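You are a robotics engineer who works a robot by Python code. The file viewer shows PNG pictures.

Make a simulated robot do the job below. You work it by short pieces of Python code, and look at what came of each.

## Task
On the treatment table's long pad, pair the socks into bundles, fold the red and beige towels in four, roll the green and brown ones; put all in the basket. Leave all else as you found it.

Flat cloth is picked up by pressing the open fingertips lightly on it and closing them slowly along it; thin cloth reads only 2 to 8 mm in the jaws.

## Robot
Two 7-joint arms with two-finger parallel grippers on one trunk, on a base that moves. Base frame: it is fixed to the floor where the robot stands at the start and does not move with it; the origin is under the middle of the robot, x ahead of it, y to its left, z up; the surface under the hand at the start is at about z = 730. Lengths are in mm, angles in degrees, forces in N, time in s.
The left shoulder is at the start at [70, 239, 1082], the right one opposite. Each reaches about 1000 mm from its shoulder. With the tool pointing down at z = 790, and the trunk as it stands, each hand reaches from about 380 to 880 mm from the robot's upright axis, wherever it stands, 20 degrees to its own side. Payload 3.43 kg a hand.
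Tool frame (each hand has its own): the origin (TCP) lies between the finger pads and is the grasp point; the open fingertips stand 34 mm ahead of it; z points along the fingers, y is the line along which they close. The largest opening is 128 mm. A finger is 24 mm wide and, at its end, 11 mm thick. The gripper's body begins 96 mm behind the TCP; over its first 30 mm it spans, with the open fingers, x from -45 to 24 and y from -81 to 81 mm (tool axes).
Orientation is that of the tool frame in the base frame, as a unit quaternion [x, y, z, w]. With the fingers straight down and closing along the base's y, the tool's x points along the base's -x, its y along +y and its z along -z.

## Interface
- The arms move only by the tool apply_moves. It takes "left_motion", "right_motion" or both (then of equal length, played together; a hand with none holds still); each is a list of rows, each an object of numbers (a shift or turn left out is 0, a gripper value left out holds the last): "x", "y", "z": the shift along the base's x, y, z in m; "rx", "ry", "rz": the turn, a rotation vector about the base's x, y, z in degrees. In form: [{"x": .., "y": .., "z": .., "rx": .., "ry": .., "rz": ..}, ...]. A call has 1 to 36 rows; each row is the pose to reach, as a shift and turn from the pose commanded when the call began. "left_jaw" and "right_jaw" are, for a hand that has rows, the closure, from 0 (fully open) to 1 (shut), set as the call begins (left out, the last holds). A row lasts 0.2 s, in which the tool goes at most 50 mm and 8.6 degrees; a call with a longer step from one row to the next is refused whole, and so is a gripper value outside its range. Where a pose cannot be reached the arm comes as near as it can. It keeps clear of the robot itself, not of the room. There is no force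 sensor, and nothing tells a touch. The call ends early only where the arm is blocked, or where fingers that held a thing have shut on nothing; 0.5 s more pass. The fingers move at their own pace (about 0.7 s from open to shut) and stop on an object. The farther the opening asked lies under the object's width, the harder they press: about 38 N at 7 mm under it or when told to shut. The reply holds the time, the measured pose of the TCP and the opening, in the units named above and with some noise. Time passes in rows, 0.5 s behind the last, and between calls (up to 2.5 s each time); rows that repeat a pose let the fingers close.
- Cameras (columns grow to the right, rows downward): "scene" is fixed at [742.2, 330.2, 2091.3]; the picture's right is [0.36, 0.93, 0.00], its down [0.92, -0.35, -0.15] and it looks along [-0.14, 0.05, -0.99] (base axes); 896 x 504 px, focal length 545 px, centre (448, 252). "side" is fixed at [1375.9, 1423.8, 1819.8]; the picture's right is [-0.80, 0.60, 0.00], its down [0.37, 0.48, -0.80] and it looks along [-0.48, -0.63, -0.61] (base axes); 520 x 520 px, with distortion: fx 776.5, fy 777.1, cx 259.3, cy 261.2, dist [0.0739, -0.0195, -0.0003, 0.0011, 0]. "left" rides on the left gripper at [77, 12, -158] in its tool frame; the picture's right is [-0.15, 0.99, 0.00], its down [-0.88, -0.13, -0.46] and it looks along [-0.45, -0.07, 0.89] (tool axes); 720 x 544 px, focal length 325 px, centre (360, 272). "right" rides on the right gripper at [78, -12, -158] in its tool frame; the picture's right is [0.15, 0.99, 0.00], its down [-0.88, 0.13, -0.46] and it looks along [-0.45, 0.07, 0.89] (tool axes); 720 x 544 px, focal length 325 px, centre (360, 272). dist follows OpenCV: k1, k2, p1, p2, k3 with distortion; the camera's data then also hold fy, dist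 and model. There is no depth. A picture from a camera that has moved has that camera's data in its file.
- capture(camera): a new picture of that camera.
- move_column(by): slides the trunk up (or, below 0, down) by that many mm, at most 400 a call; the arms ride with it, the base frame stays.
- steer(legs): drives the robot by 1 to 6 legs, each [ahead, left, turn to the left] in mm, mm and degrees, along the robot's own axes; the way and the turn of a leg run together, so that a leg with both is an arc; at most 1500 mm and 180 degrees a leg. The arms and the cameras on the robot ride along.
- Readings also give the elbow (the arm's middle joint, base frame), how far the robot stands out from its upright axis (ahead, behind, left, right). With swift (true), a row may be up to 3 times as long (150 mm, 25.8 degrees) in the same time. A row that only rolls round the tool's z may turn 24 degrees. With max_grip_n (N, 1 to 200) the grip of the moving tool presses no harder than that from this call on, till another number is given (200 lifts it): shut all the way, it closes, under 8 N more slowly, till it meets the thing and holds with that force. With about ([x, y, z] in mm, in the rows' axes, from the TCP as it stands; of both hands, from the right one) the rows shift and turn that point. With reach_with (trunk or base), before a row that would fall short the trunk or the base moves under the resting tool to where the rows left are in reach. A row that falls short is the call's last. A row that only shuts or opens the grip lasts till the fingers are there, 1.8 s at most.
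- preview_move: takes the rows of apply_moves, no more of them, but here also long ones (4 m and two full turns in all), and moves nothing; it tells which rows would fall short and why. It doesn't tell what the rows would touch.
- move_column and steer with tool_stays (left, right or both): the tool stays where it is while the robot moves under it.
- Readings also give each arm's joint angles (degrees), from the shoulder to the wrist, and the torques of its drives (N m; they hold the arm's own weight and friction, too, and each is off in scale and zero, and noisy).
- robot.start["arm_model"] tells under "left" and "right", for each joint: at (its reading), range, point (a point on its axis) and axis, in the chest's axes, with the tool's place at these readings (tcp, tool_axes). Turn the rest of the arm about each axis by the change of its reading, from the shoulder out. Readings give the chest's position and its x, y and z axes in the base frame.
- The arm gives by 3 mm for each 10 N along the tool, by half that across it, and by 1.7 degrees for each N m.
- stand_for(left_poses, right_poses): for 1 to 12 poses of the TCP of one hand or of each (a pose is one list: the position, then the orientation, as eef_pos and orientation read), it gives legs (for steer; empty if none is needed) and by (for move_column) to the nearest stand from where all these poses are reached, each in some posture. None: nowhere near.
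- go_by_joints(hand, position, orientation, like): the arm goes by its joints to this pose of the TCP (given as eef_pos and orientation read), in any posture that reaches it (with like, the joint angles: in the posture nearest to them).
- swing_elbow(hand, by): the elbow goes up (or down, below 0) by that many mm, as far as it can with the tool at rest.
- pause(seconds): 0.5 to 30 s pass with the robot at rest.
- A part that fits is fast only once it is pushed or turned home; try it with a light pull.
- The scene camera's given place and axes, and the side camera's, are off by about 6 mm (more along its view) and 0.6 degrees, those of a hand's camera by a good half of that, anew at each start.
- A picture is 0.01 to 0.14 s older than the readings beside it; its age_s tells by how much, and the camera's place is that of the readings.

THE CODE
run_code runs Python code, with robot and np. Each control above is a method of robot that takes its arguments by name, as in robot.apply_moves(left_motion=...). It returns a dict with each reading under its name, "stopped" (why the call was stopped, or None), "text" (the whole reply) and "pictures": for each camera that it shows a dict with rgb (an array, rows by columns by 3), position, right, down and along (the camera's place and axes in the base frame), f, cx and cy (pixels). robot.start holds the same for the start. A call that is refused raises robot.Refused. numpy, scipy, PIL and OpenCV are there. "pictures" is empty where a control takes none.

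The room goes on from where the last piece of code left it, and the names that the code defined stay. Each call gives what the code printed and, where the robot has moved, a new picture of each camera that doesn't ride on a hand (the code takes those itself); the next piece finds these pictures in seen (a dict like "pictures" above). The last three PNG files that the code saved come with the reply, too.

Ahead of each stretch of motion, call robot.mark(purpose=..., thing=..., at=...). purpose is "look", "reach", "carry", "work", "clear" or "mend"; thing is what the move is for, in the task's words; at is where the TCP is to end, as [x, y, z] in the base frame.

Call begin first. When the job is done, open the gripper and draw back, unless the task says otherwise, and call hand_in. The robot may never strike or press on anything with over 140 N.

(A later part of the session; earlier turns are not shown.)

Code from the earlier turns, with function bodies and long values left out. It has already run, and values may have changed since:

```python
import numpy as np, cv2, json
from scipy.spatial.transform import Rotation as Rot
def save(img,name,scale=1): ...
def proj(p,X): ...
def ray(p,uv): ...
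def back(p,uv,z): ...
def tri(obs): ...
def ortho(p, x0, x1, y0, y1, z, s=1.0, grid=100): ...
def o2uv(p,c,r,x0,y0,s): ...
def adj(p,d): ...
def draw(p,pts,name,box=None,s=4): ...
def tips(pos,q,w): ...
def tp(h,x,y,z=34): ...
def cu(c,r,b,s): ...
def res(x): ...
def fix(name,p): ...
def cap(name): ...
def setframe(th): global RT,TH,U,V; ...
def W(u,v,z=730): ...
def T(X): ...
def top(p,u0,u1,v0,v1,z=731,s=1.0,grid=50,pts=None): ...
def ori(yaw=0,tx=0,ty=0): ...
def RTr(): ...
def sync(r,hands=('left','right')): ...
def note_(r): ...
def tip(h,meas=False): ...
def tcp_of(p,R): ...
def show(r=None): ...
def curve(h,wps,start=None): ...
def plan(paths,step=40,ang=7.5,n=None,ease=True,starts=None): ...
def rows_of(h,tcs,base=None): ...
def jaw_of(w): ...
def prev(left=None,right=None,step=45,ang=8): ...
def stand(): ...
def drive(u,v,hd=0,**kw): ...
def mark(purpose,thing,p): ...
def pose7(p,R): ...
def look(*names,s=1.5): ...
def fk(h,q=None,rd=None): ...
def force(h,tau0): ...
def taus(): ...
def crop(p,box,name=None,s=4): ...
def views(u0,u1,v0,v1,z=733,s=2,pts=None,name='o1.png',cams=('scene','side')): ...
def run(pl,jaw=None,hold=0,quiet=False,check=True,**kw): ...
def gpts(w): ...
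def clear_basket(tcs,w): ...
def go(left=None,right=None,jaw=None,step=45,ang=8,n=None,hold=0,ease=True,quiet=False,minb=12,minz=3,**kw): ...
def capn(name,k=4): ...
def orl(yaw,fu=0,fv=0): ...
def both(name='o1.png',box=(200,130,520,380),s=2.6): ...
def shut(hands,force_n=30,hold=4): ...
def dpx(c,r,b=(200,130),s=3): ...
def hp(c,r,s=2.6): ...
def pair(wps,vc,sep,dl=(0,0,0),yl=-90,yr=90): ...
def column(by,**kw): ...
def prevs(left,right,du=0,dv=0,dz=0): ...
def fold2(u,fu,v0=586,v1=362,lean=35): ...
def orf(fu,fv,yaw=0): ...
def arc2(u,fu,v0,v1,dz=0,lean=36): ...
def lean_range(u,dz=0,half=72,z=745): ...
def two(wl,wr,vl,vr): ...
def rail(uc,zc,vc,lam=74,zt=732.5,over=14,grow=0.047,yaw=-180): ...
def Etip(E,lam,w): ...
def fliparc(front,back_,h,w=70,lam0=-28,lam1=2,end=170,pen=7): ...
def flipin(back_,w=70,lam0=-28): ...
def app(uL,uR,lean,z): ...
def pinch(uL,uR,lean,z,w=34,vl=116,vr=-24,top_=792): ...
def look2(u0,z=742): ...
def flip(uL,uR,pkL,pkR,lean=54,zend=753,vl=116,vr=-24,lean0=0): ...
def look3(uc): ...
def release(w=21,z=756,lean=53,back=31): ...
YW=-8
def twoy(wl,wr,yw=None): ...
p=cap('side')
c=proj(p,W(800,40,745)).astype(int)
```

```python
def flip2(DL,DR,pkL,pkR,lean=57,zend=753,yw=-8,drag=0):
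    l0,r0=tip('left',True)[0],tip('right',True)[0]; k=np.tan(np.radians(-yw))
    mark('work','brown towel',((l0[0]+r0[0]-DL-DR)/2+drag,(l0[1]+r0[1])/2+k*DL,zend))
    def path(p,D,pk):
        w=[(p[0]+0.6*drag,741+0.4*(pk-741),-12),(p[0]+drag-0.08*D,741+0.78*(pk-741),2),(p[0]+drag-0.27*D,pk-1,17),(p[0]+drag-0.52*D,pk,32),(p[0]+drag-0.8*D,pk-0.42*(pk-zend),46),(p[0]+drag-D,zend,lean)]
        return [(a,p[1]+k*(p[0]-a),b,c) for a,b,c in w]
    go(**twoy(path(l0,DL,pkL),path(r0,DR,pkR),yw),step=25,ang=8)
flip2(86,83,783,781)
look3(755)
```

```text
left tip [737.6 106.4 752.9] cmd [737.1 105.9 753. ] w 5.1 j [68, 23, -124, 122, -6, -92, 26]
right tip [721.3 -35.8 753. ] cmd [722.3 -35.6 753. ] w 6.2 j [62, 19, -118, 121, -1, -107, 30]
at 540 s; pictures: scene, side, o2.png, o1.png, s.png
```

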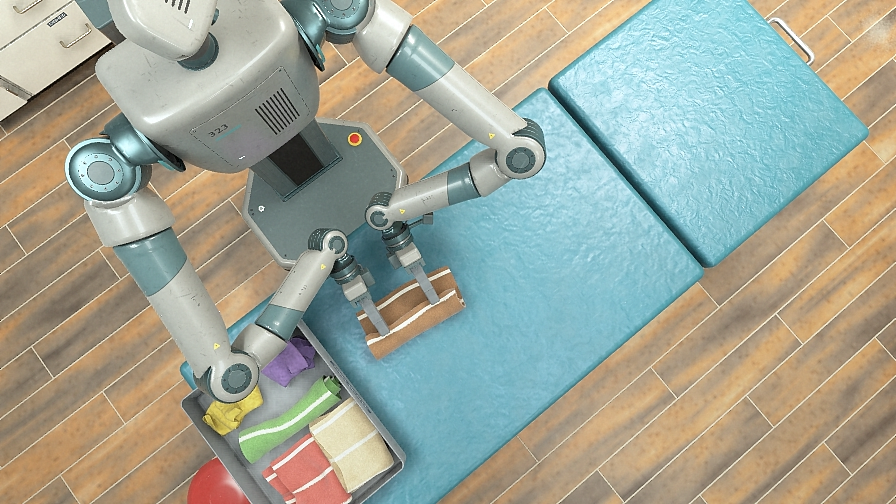

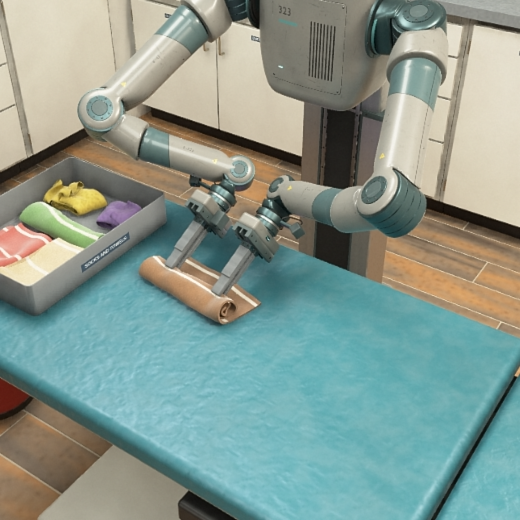

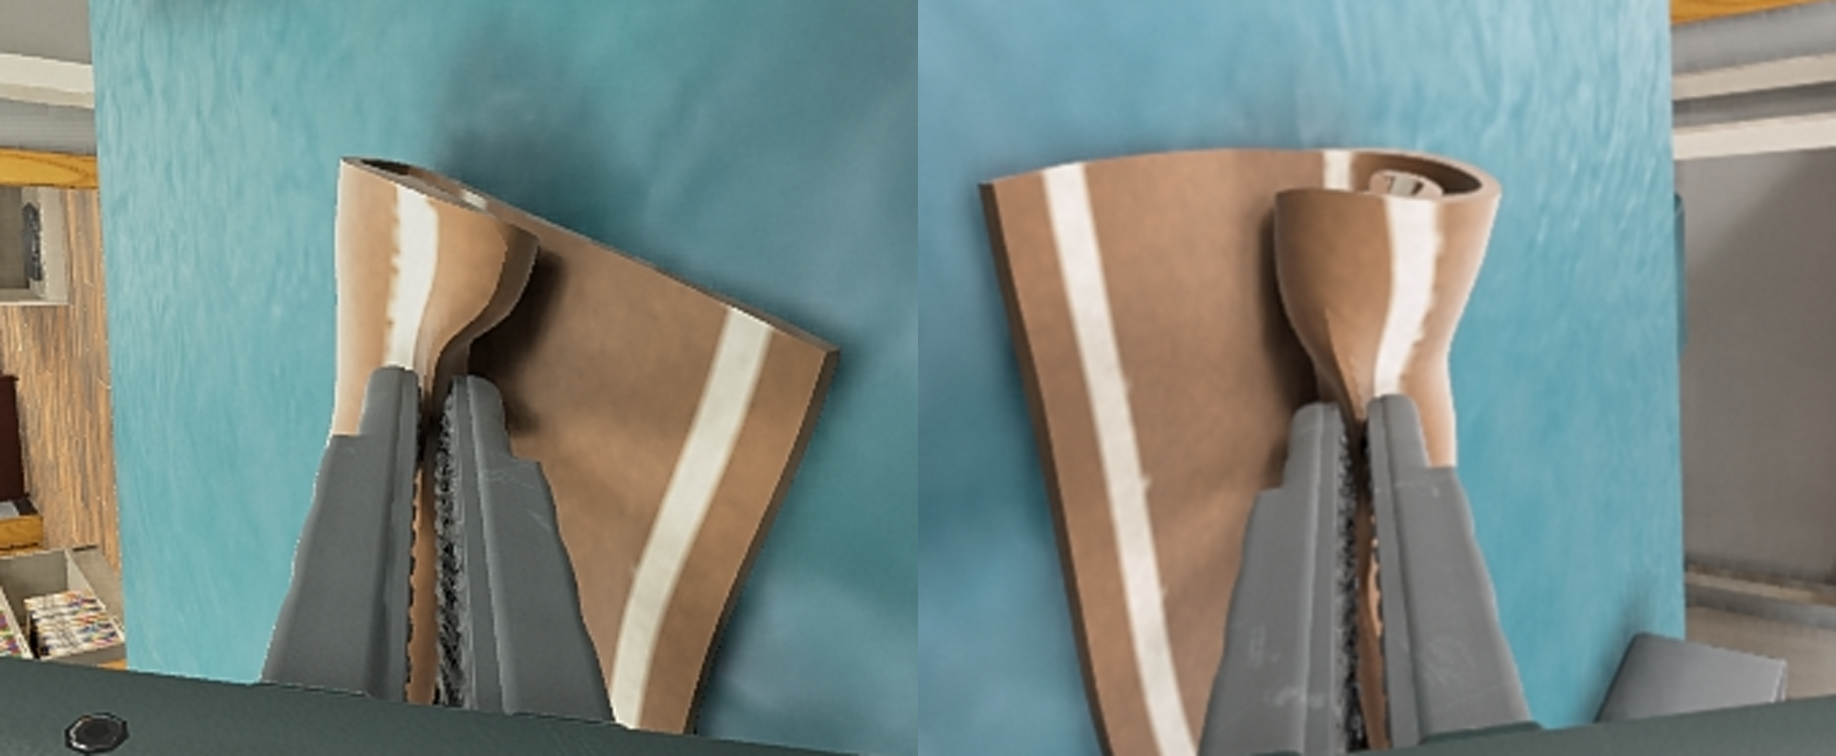

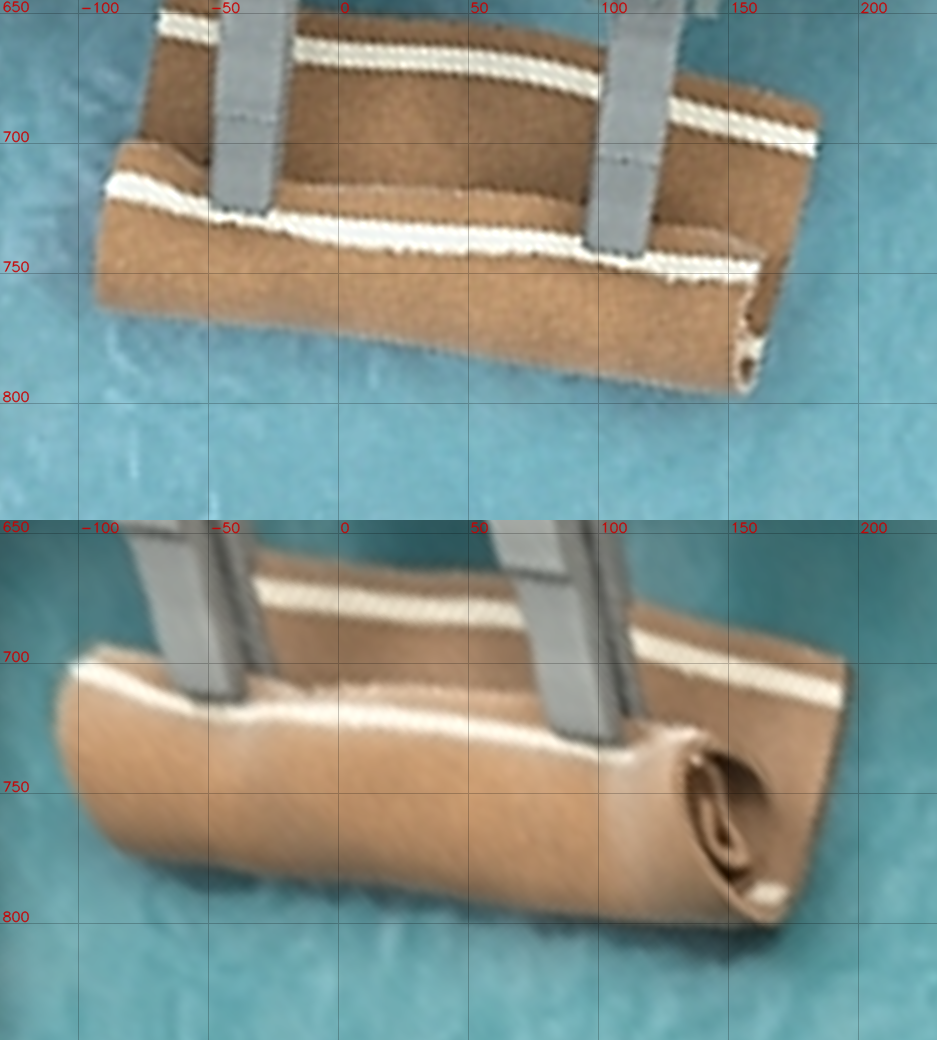

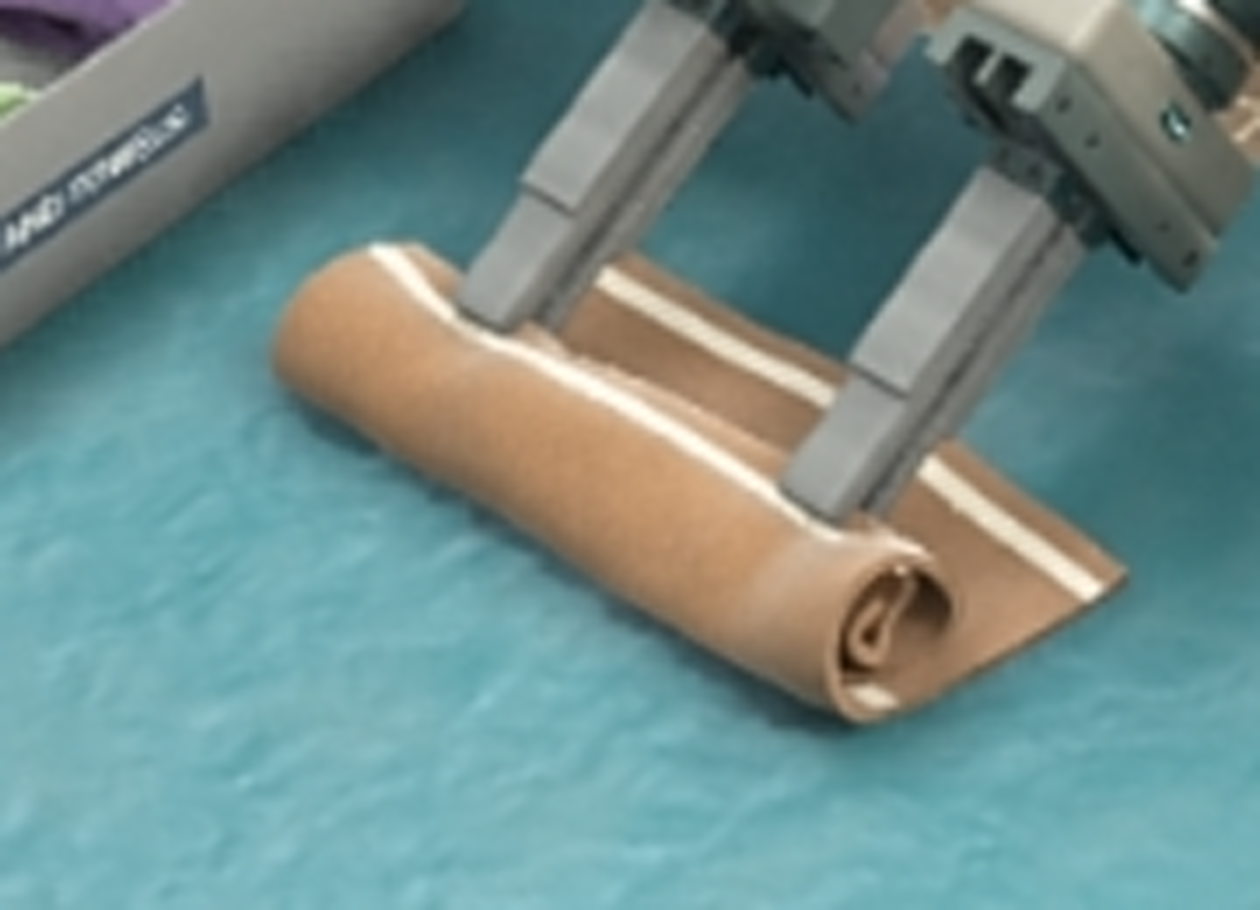

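```python
def release2(w=23,z=755.5,lean=55,back=31,yw=-8):
    l0,r0=tip('left')[0],tip('right')[0]; k=np.tan(np.radians(-yw))
    mark('clear','brown towel',((l0[0]+r0[0])/2-back,(l0[1]+r0[1])/2+k*back,z+3))
    f=lambda p,ws:[(p[0]-b,p[1]+k*b,zz,l) for b,zz,l in ws]
    a=[(1,z,lean)]; b=[(back/2,z,lean),(back,z+2,lean-5)]
    go(**twoy(f(l0,a),f(r0,a),yw),n=1,hold=1,jaw={'left':w,'right':w},quiet=True)
    go(**twoy(f(l0,b),f(r0,b),yw),step=12)
release2()
look3(750)
```

```text
left tip [706.5 110.9 758.1] cmd [706.1 110.3 757.5] w 23.0 j [69, 24, -122, 128, 1, -93, 24]
right tip [691.1 -31.9 757.6] cmd [691.3 -31.2 757.5] w 23.0 j [62, 20, -114, 126, 5, -108, 29]
at 542 s; pictures: scene, side, o2.png, o1.png, s.png
```

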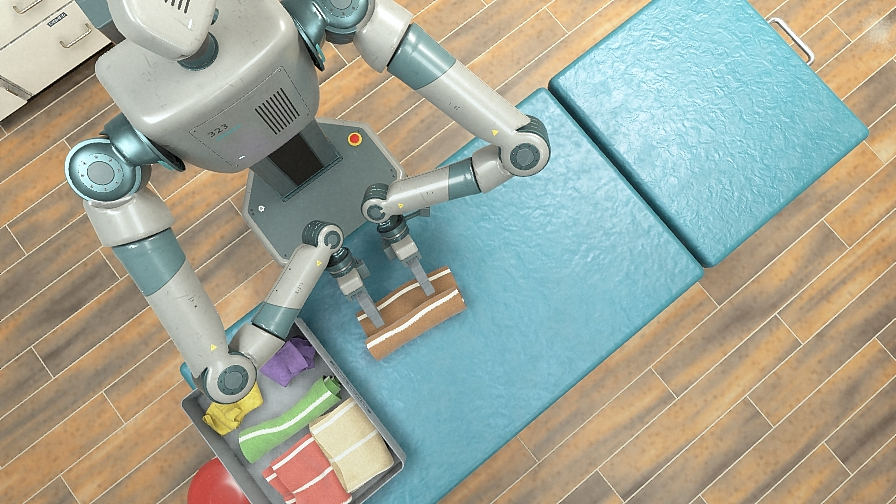

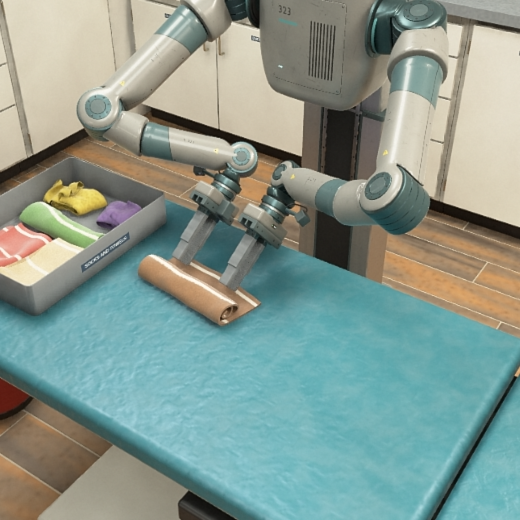

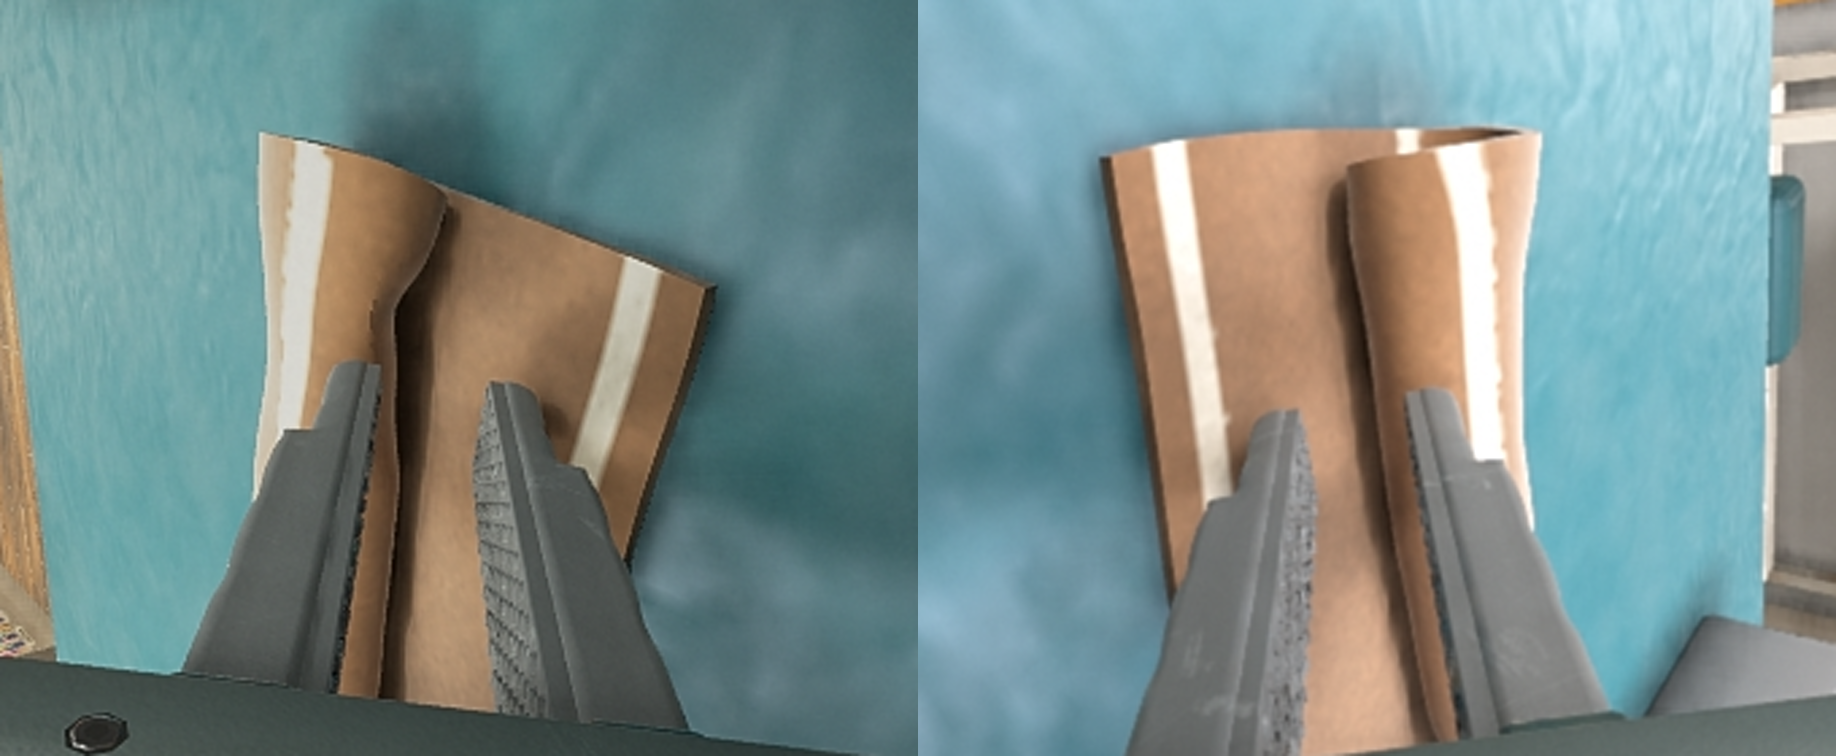

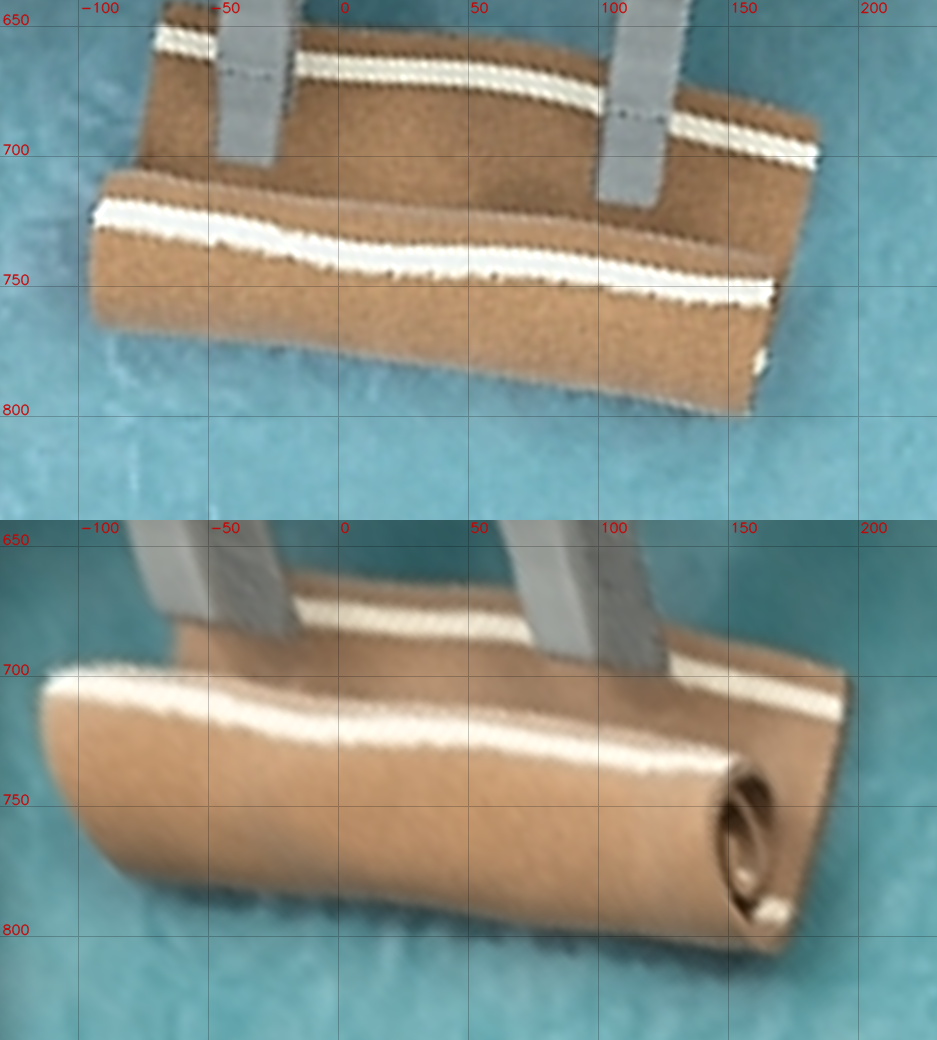

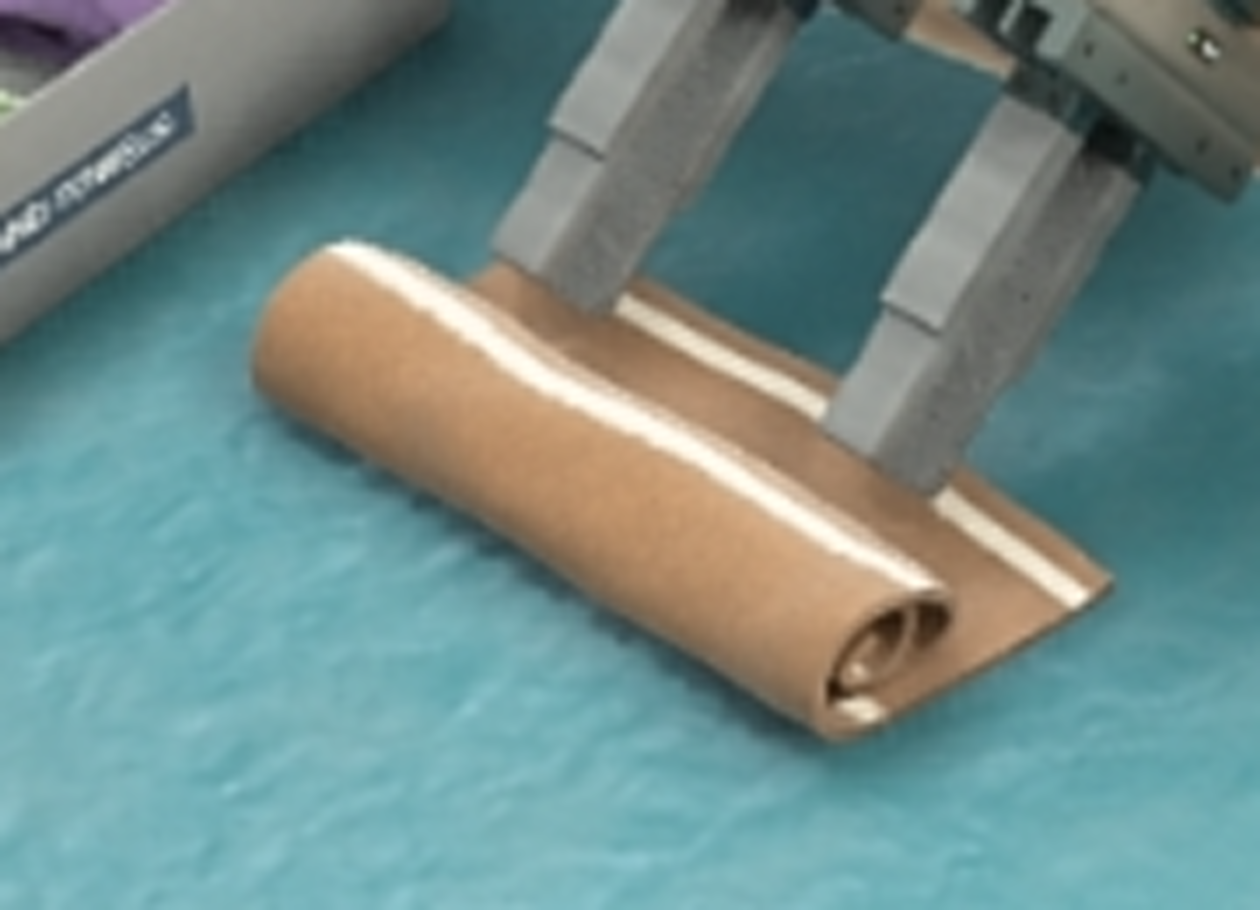

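```python
mark('reach','brown towel',(766,36,740))
go(**twoy([(707,110,776,43)],[(692,-31,776,43)]),n=2,quiet=True)
go(**twoy([(724,109,800,16),(762,106,802,-12),(786,103,776,-24),(776,105,740.5,-24)],
          [(708,-32,800,16),(742,-34,802,-12),(766,-37,776,-24),(756,-35,740.5,-24)],-8),jaw={'left':42,'right':41},step=30)
look2(650,746)
p=cap('side'); c=proj(p,W(760,40,745)).astype(int); save(crop(p,(c[0]-90,c[1]-70,c[0]+90,c[1]+60),s=7),'s.png')
```

```text
left tip [777.1 104.7 742.3] cmd [776.  105.  740.5] w 42.1 j [77, 9, -104, 58, 103, -88, -50]
right tip [756.3 -35.7 742.2] cmd [756.  -35.  740.5] w 41.0 j [68, 17, -86, 68, 92, -93, -32]
at 546 s; pictures: scene, side, o1.png, o2.png, s.png
```

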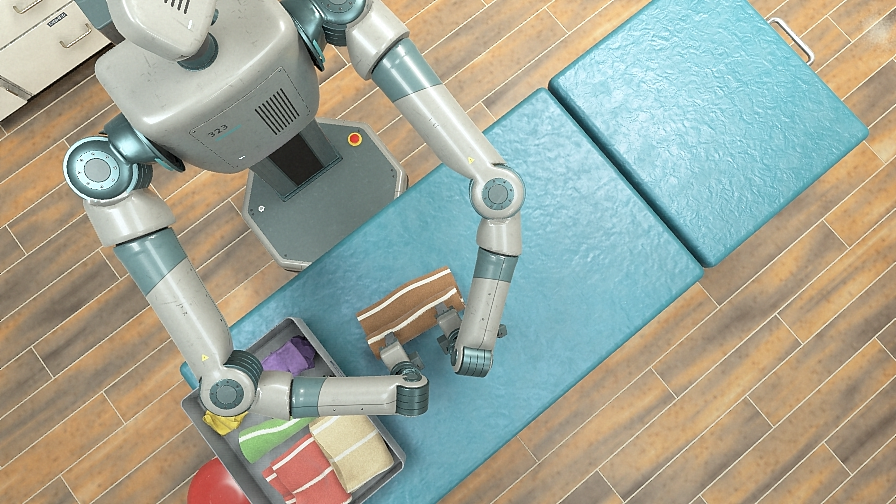

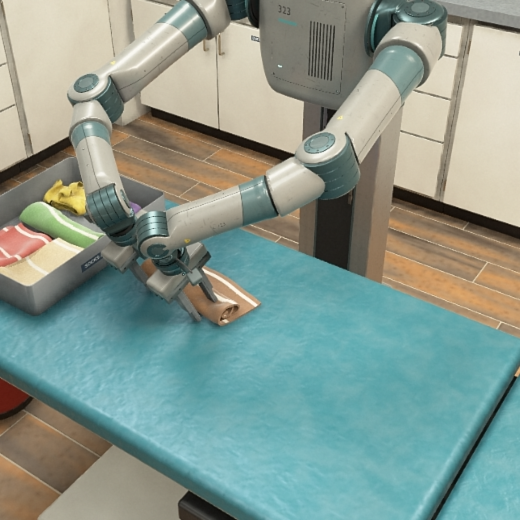

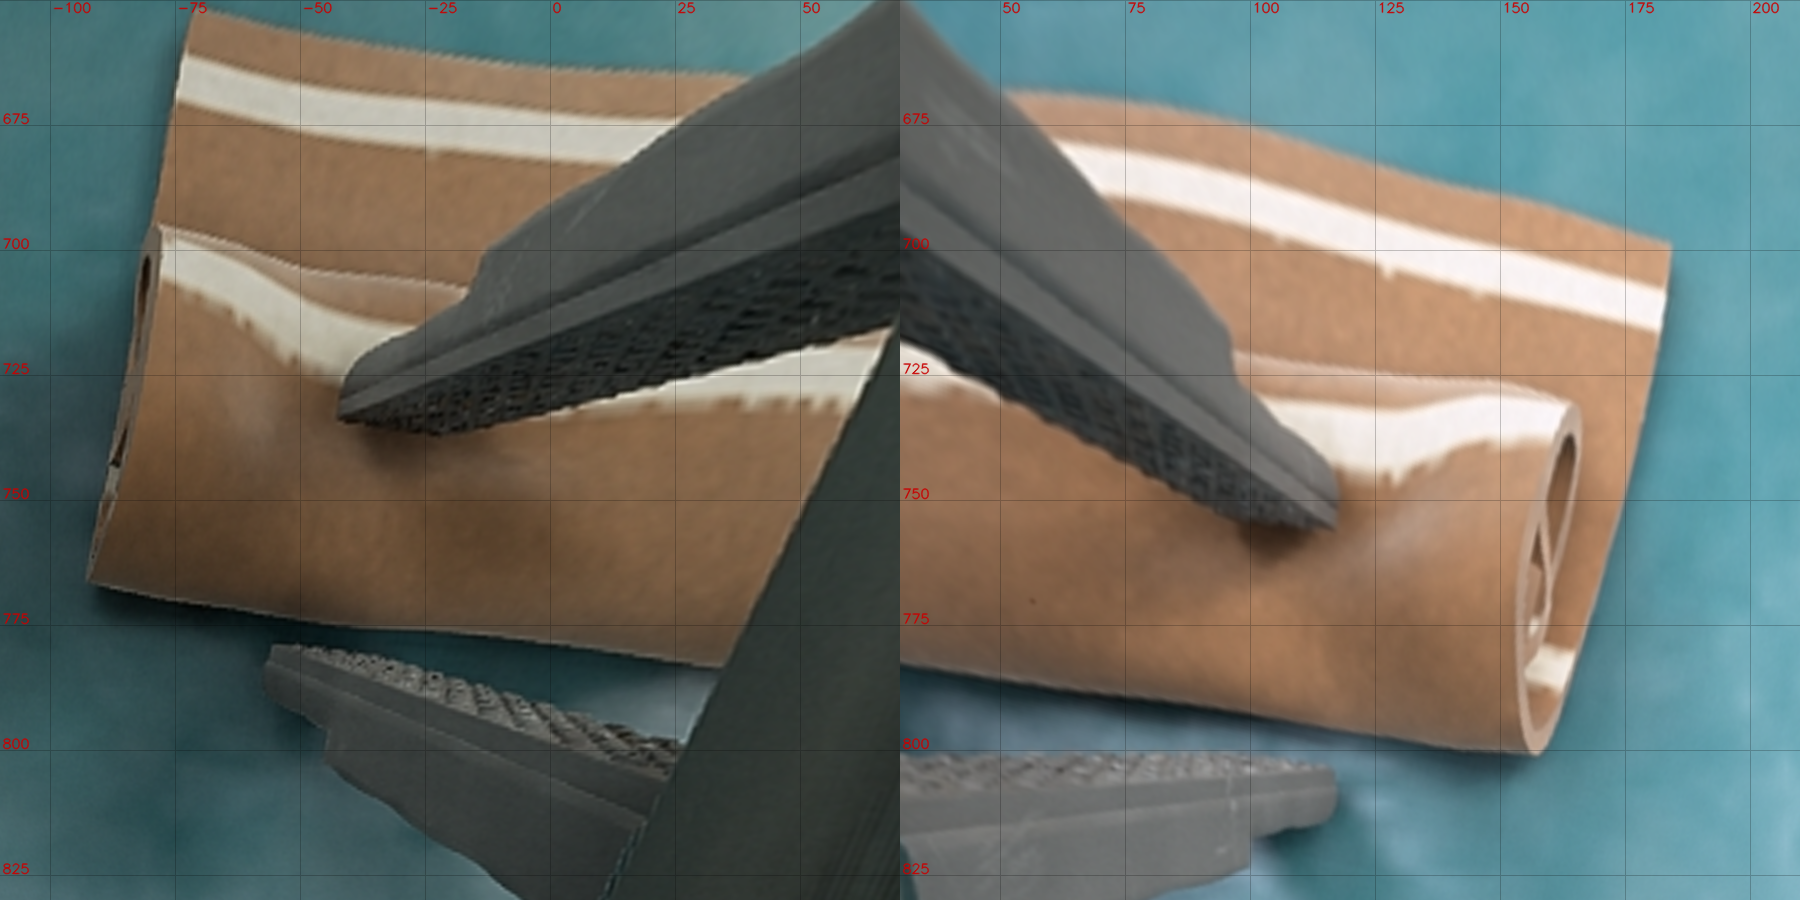

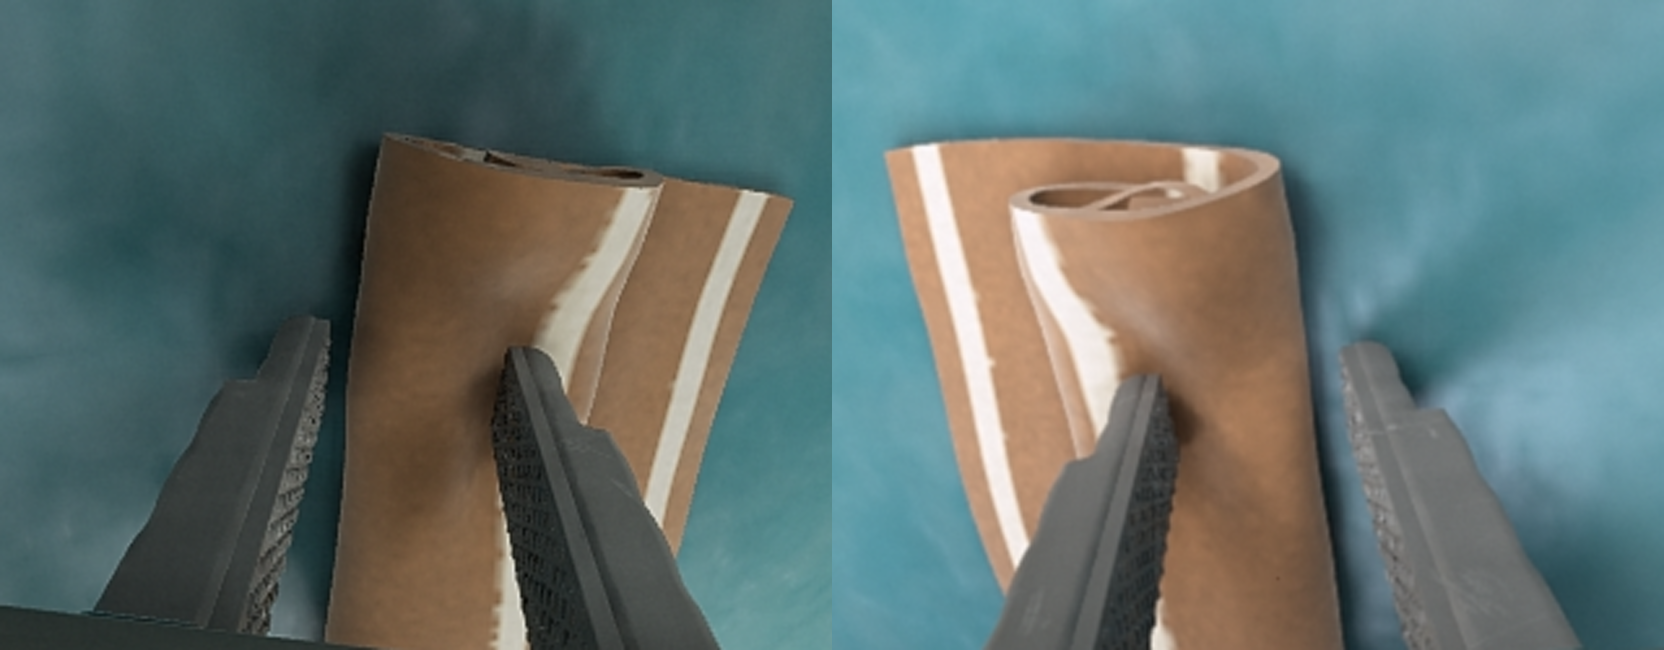

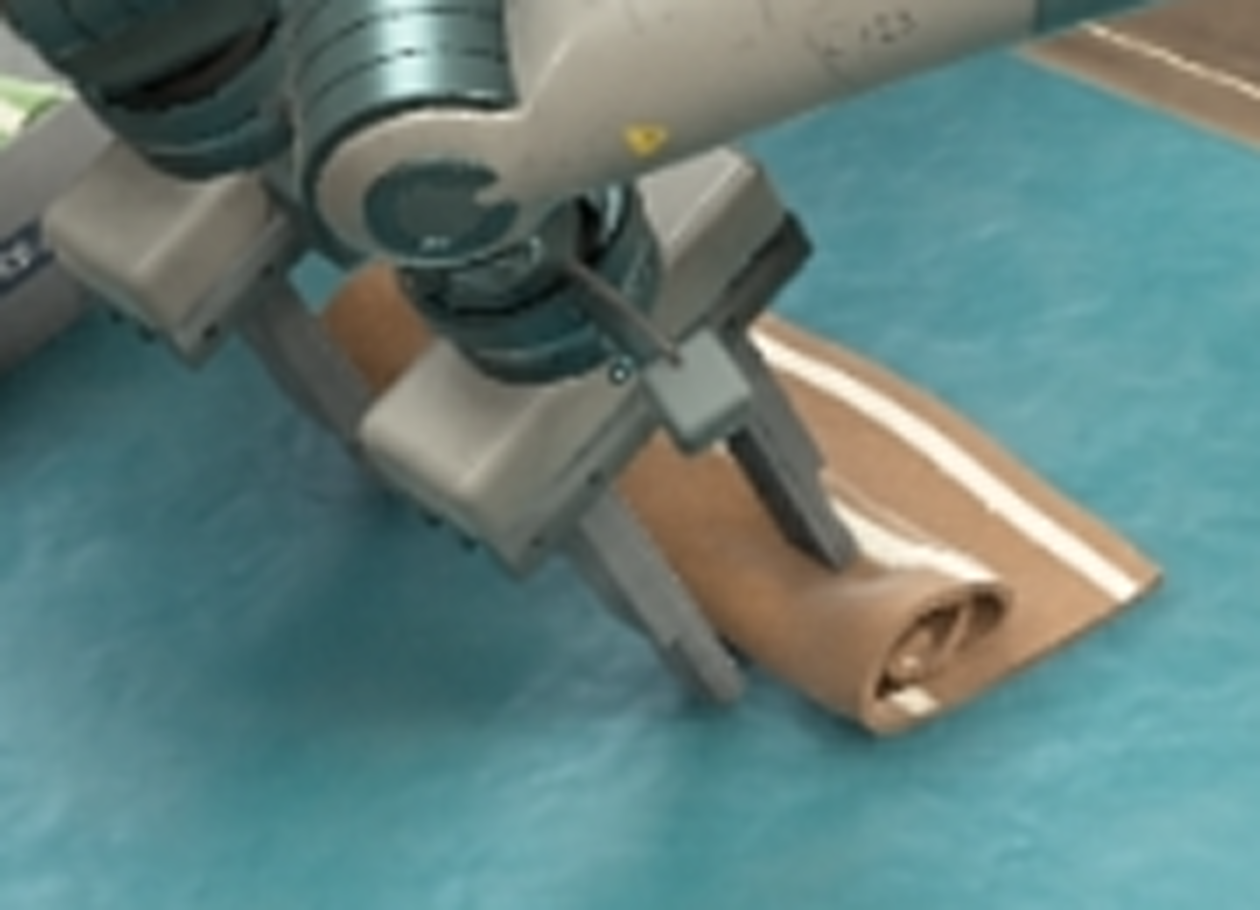

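```python
mark('work','brown towel',(766,35,741))
shut(['left','right'],force_n=20)
look2(650,744)
p=cap('side'); c=proj(p,W(760,40,745)).astype(int); save(crop(p,(c[0]-90,c[1]-70,c[0]+90,c[1]+60),s=7),'s.png')
```

```text
left tip [776.5 104.3 743. ] cmd [776.  105.  740.5] w 8.2 j [77, 9, -104, 58, 103, -88, -50]
right tip [755.4 -35.6 743.9] cmd [756.  -35.  740.5] w 16.8 j [68, 17, -86, 68, 92, -93, -32]
at 549 s; pictures: scene, side, o1.png, o2.png, s.png
```

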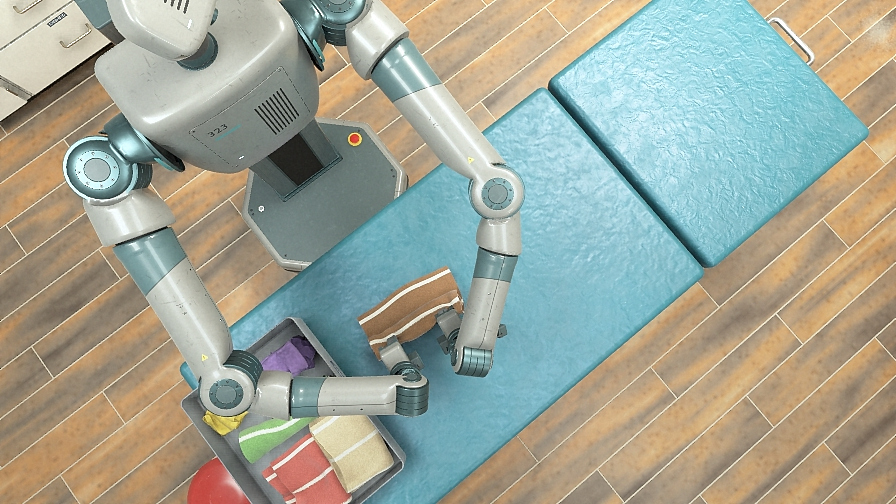

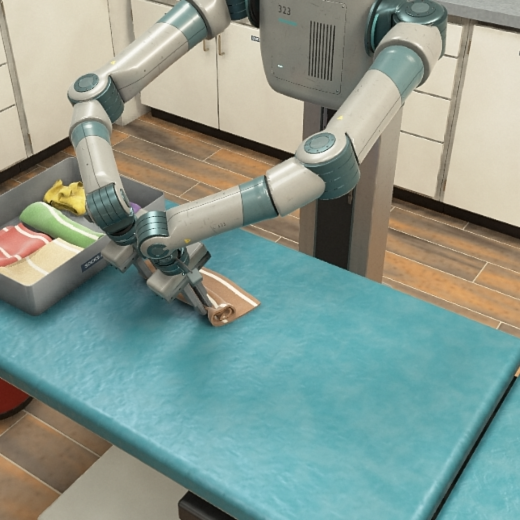

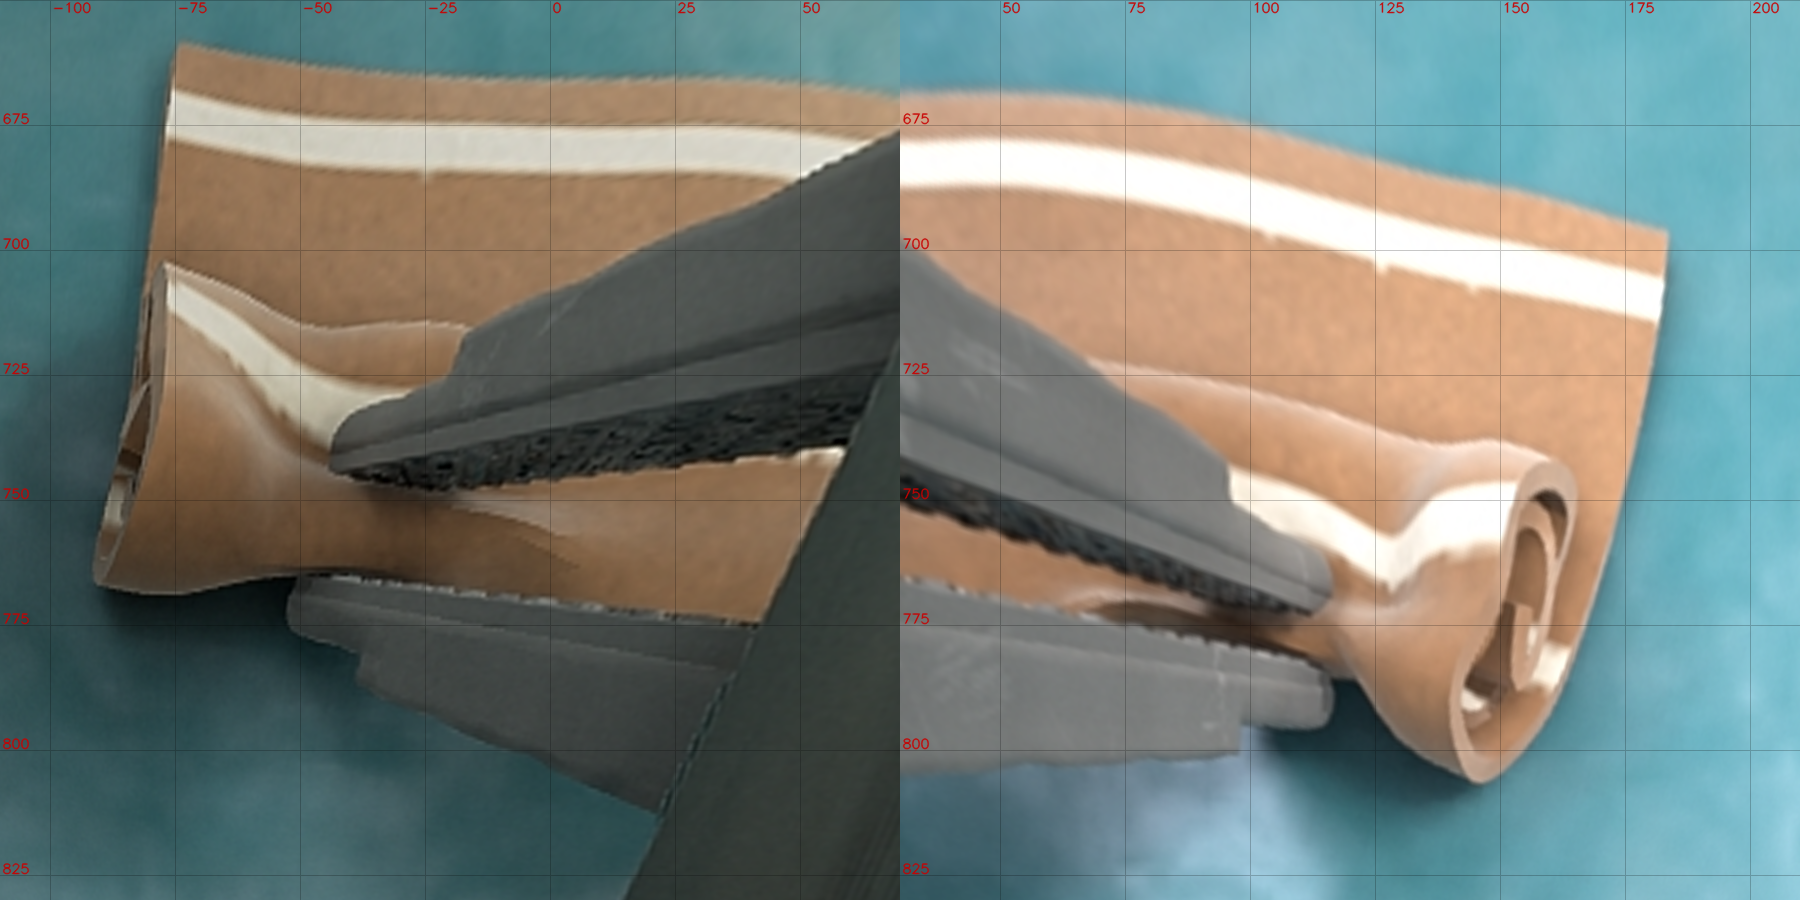

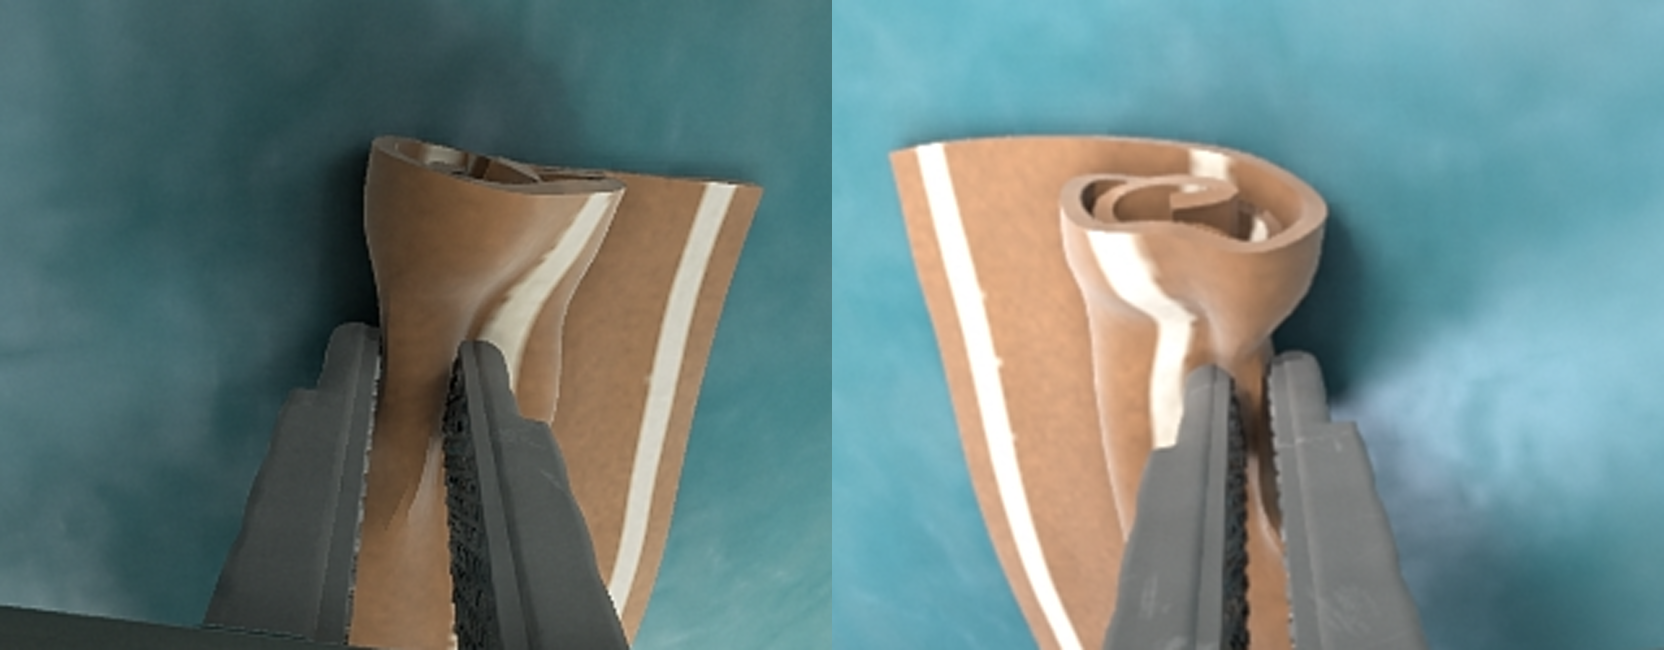

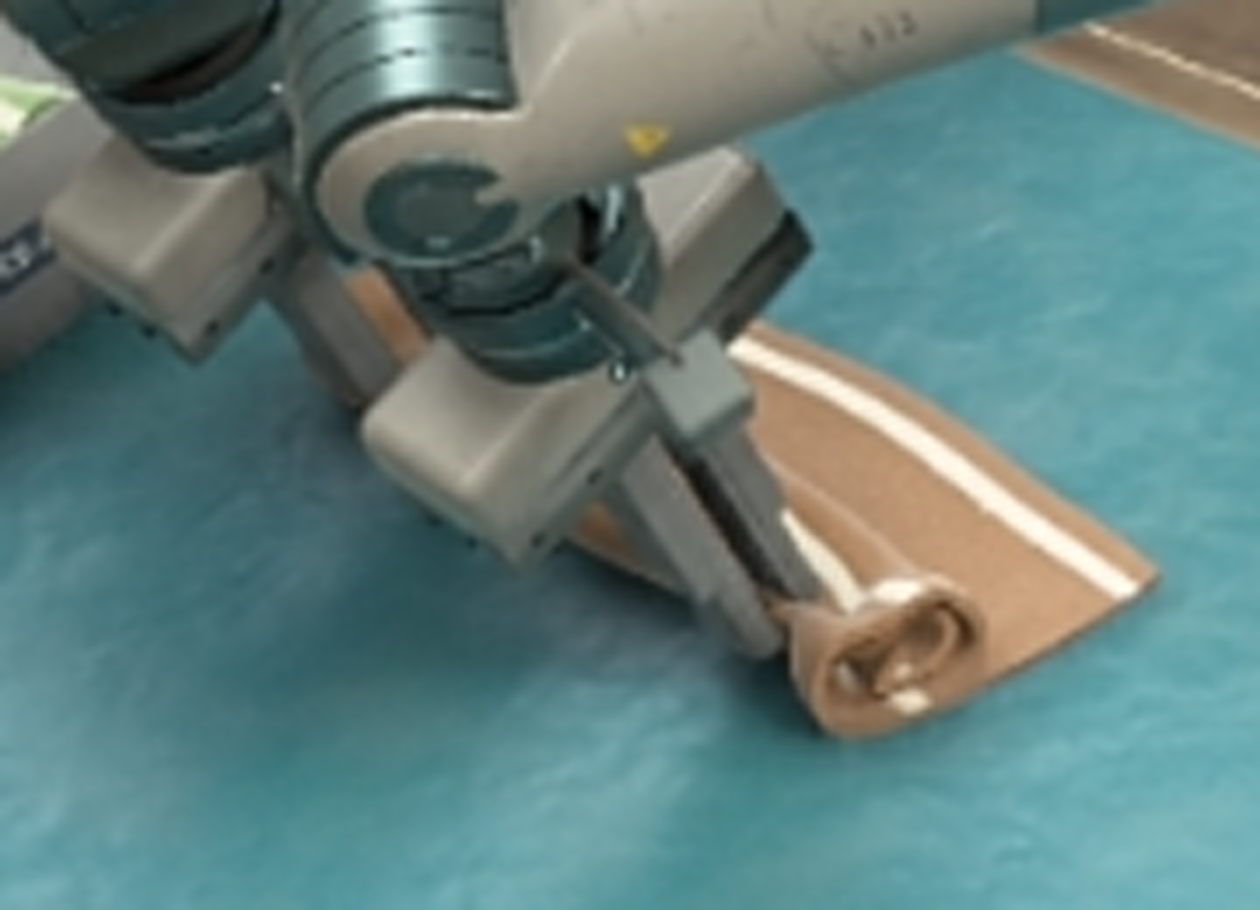

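```python
prev(**twoy([(760,106,785,10),(701,115,754,54),(668,120,758,48)],[(740,-34,782,10),(686,-26,754,54),(653,-21,758,48)],-7),step=25)
flip2(90,84,786,783,lean=54,zend=754,yw=-7,drag=15)
look3(720)
```

```text
12 rows; every row is in reach
left tip [702.2 113.9 754.3] cmd [701.5 113.5 754. ] w 6.2 j [68, 22, -126, 127, -4, -96, 28]
right tip [686.4 -28.  754.2] cmd [686.4 -27.1 754. ] w 10.9 j [60, 19, -117, 125, 0, -110, 29]
at 551 s; pictures: scene, side, o2.png, o1.png, s.png
```

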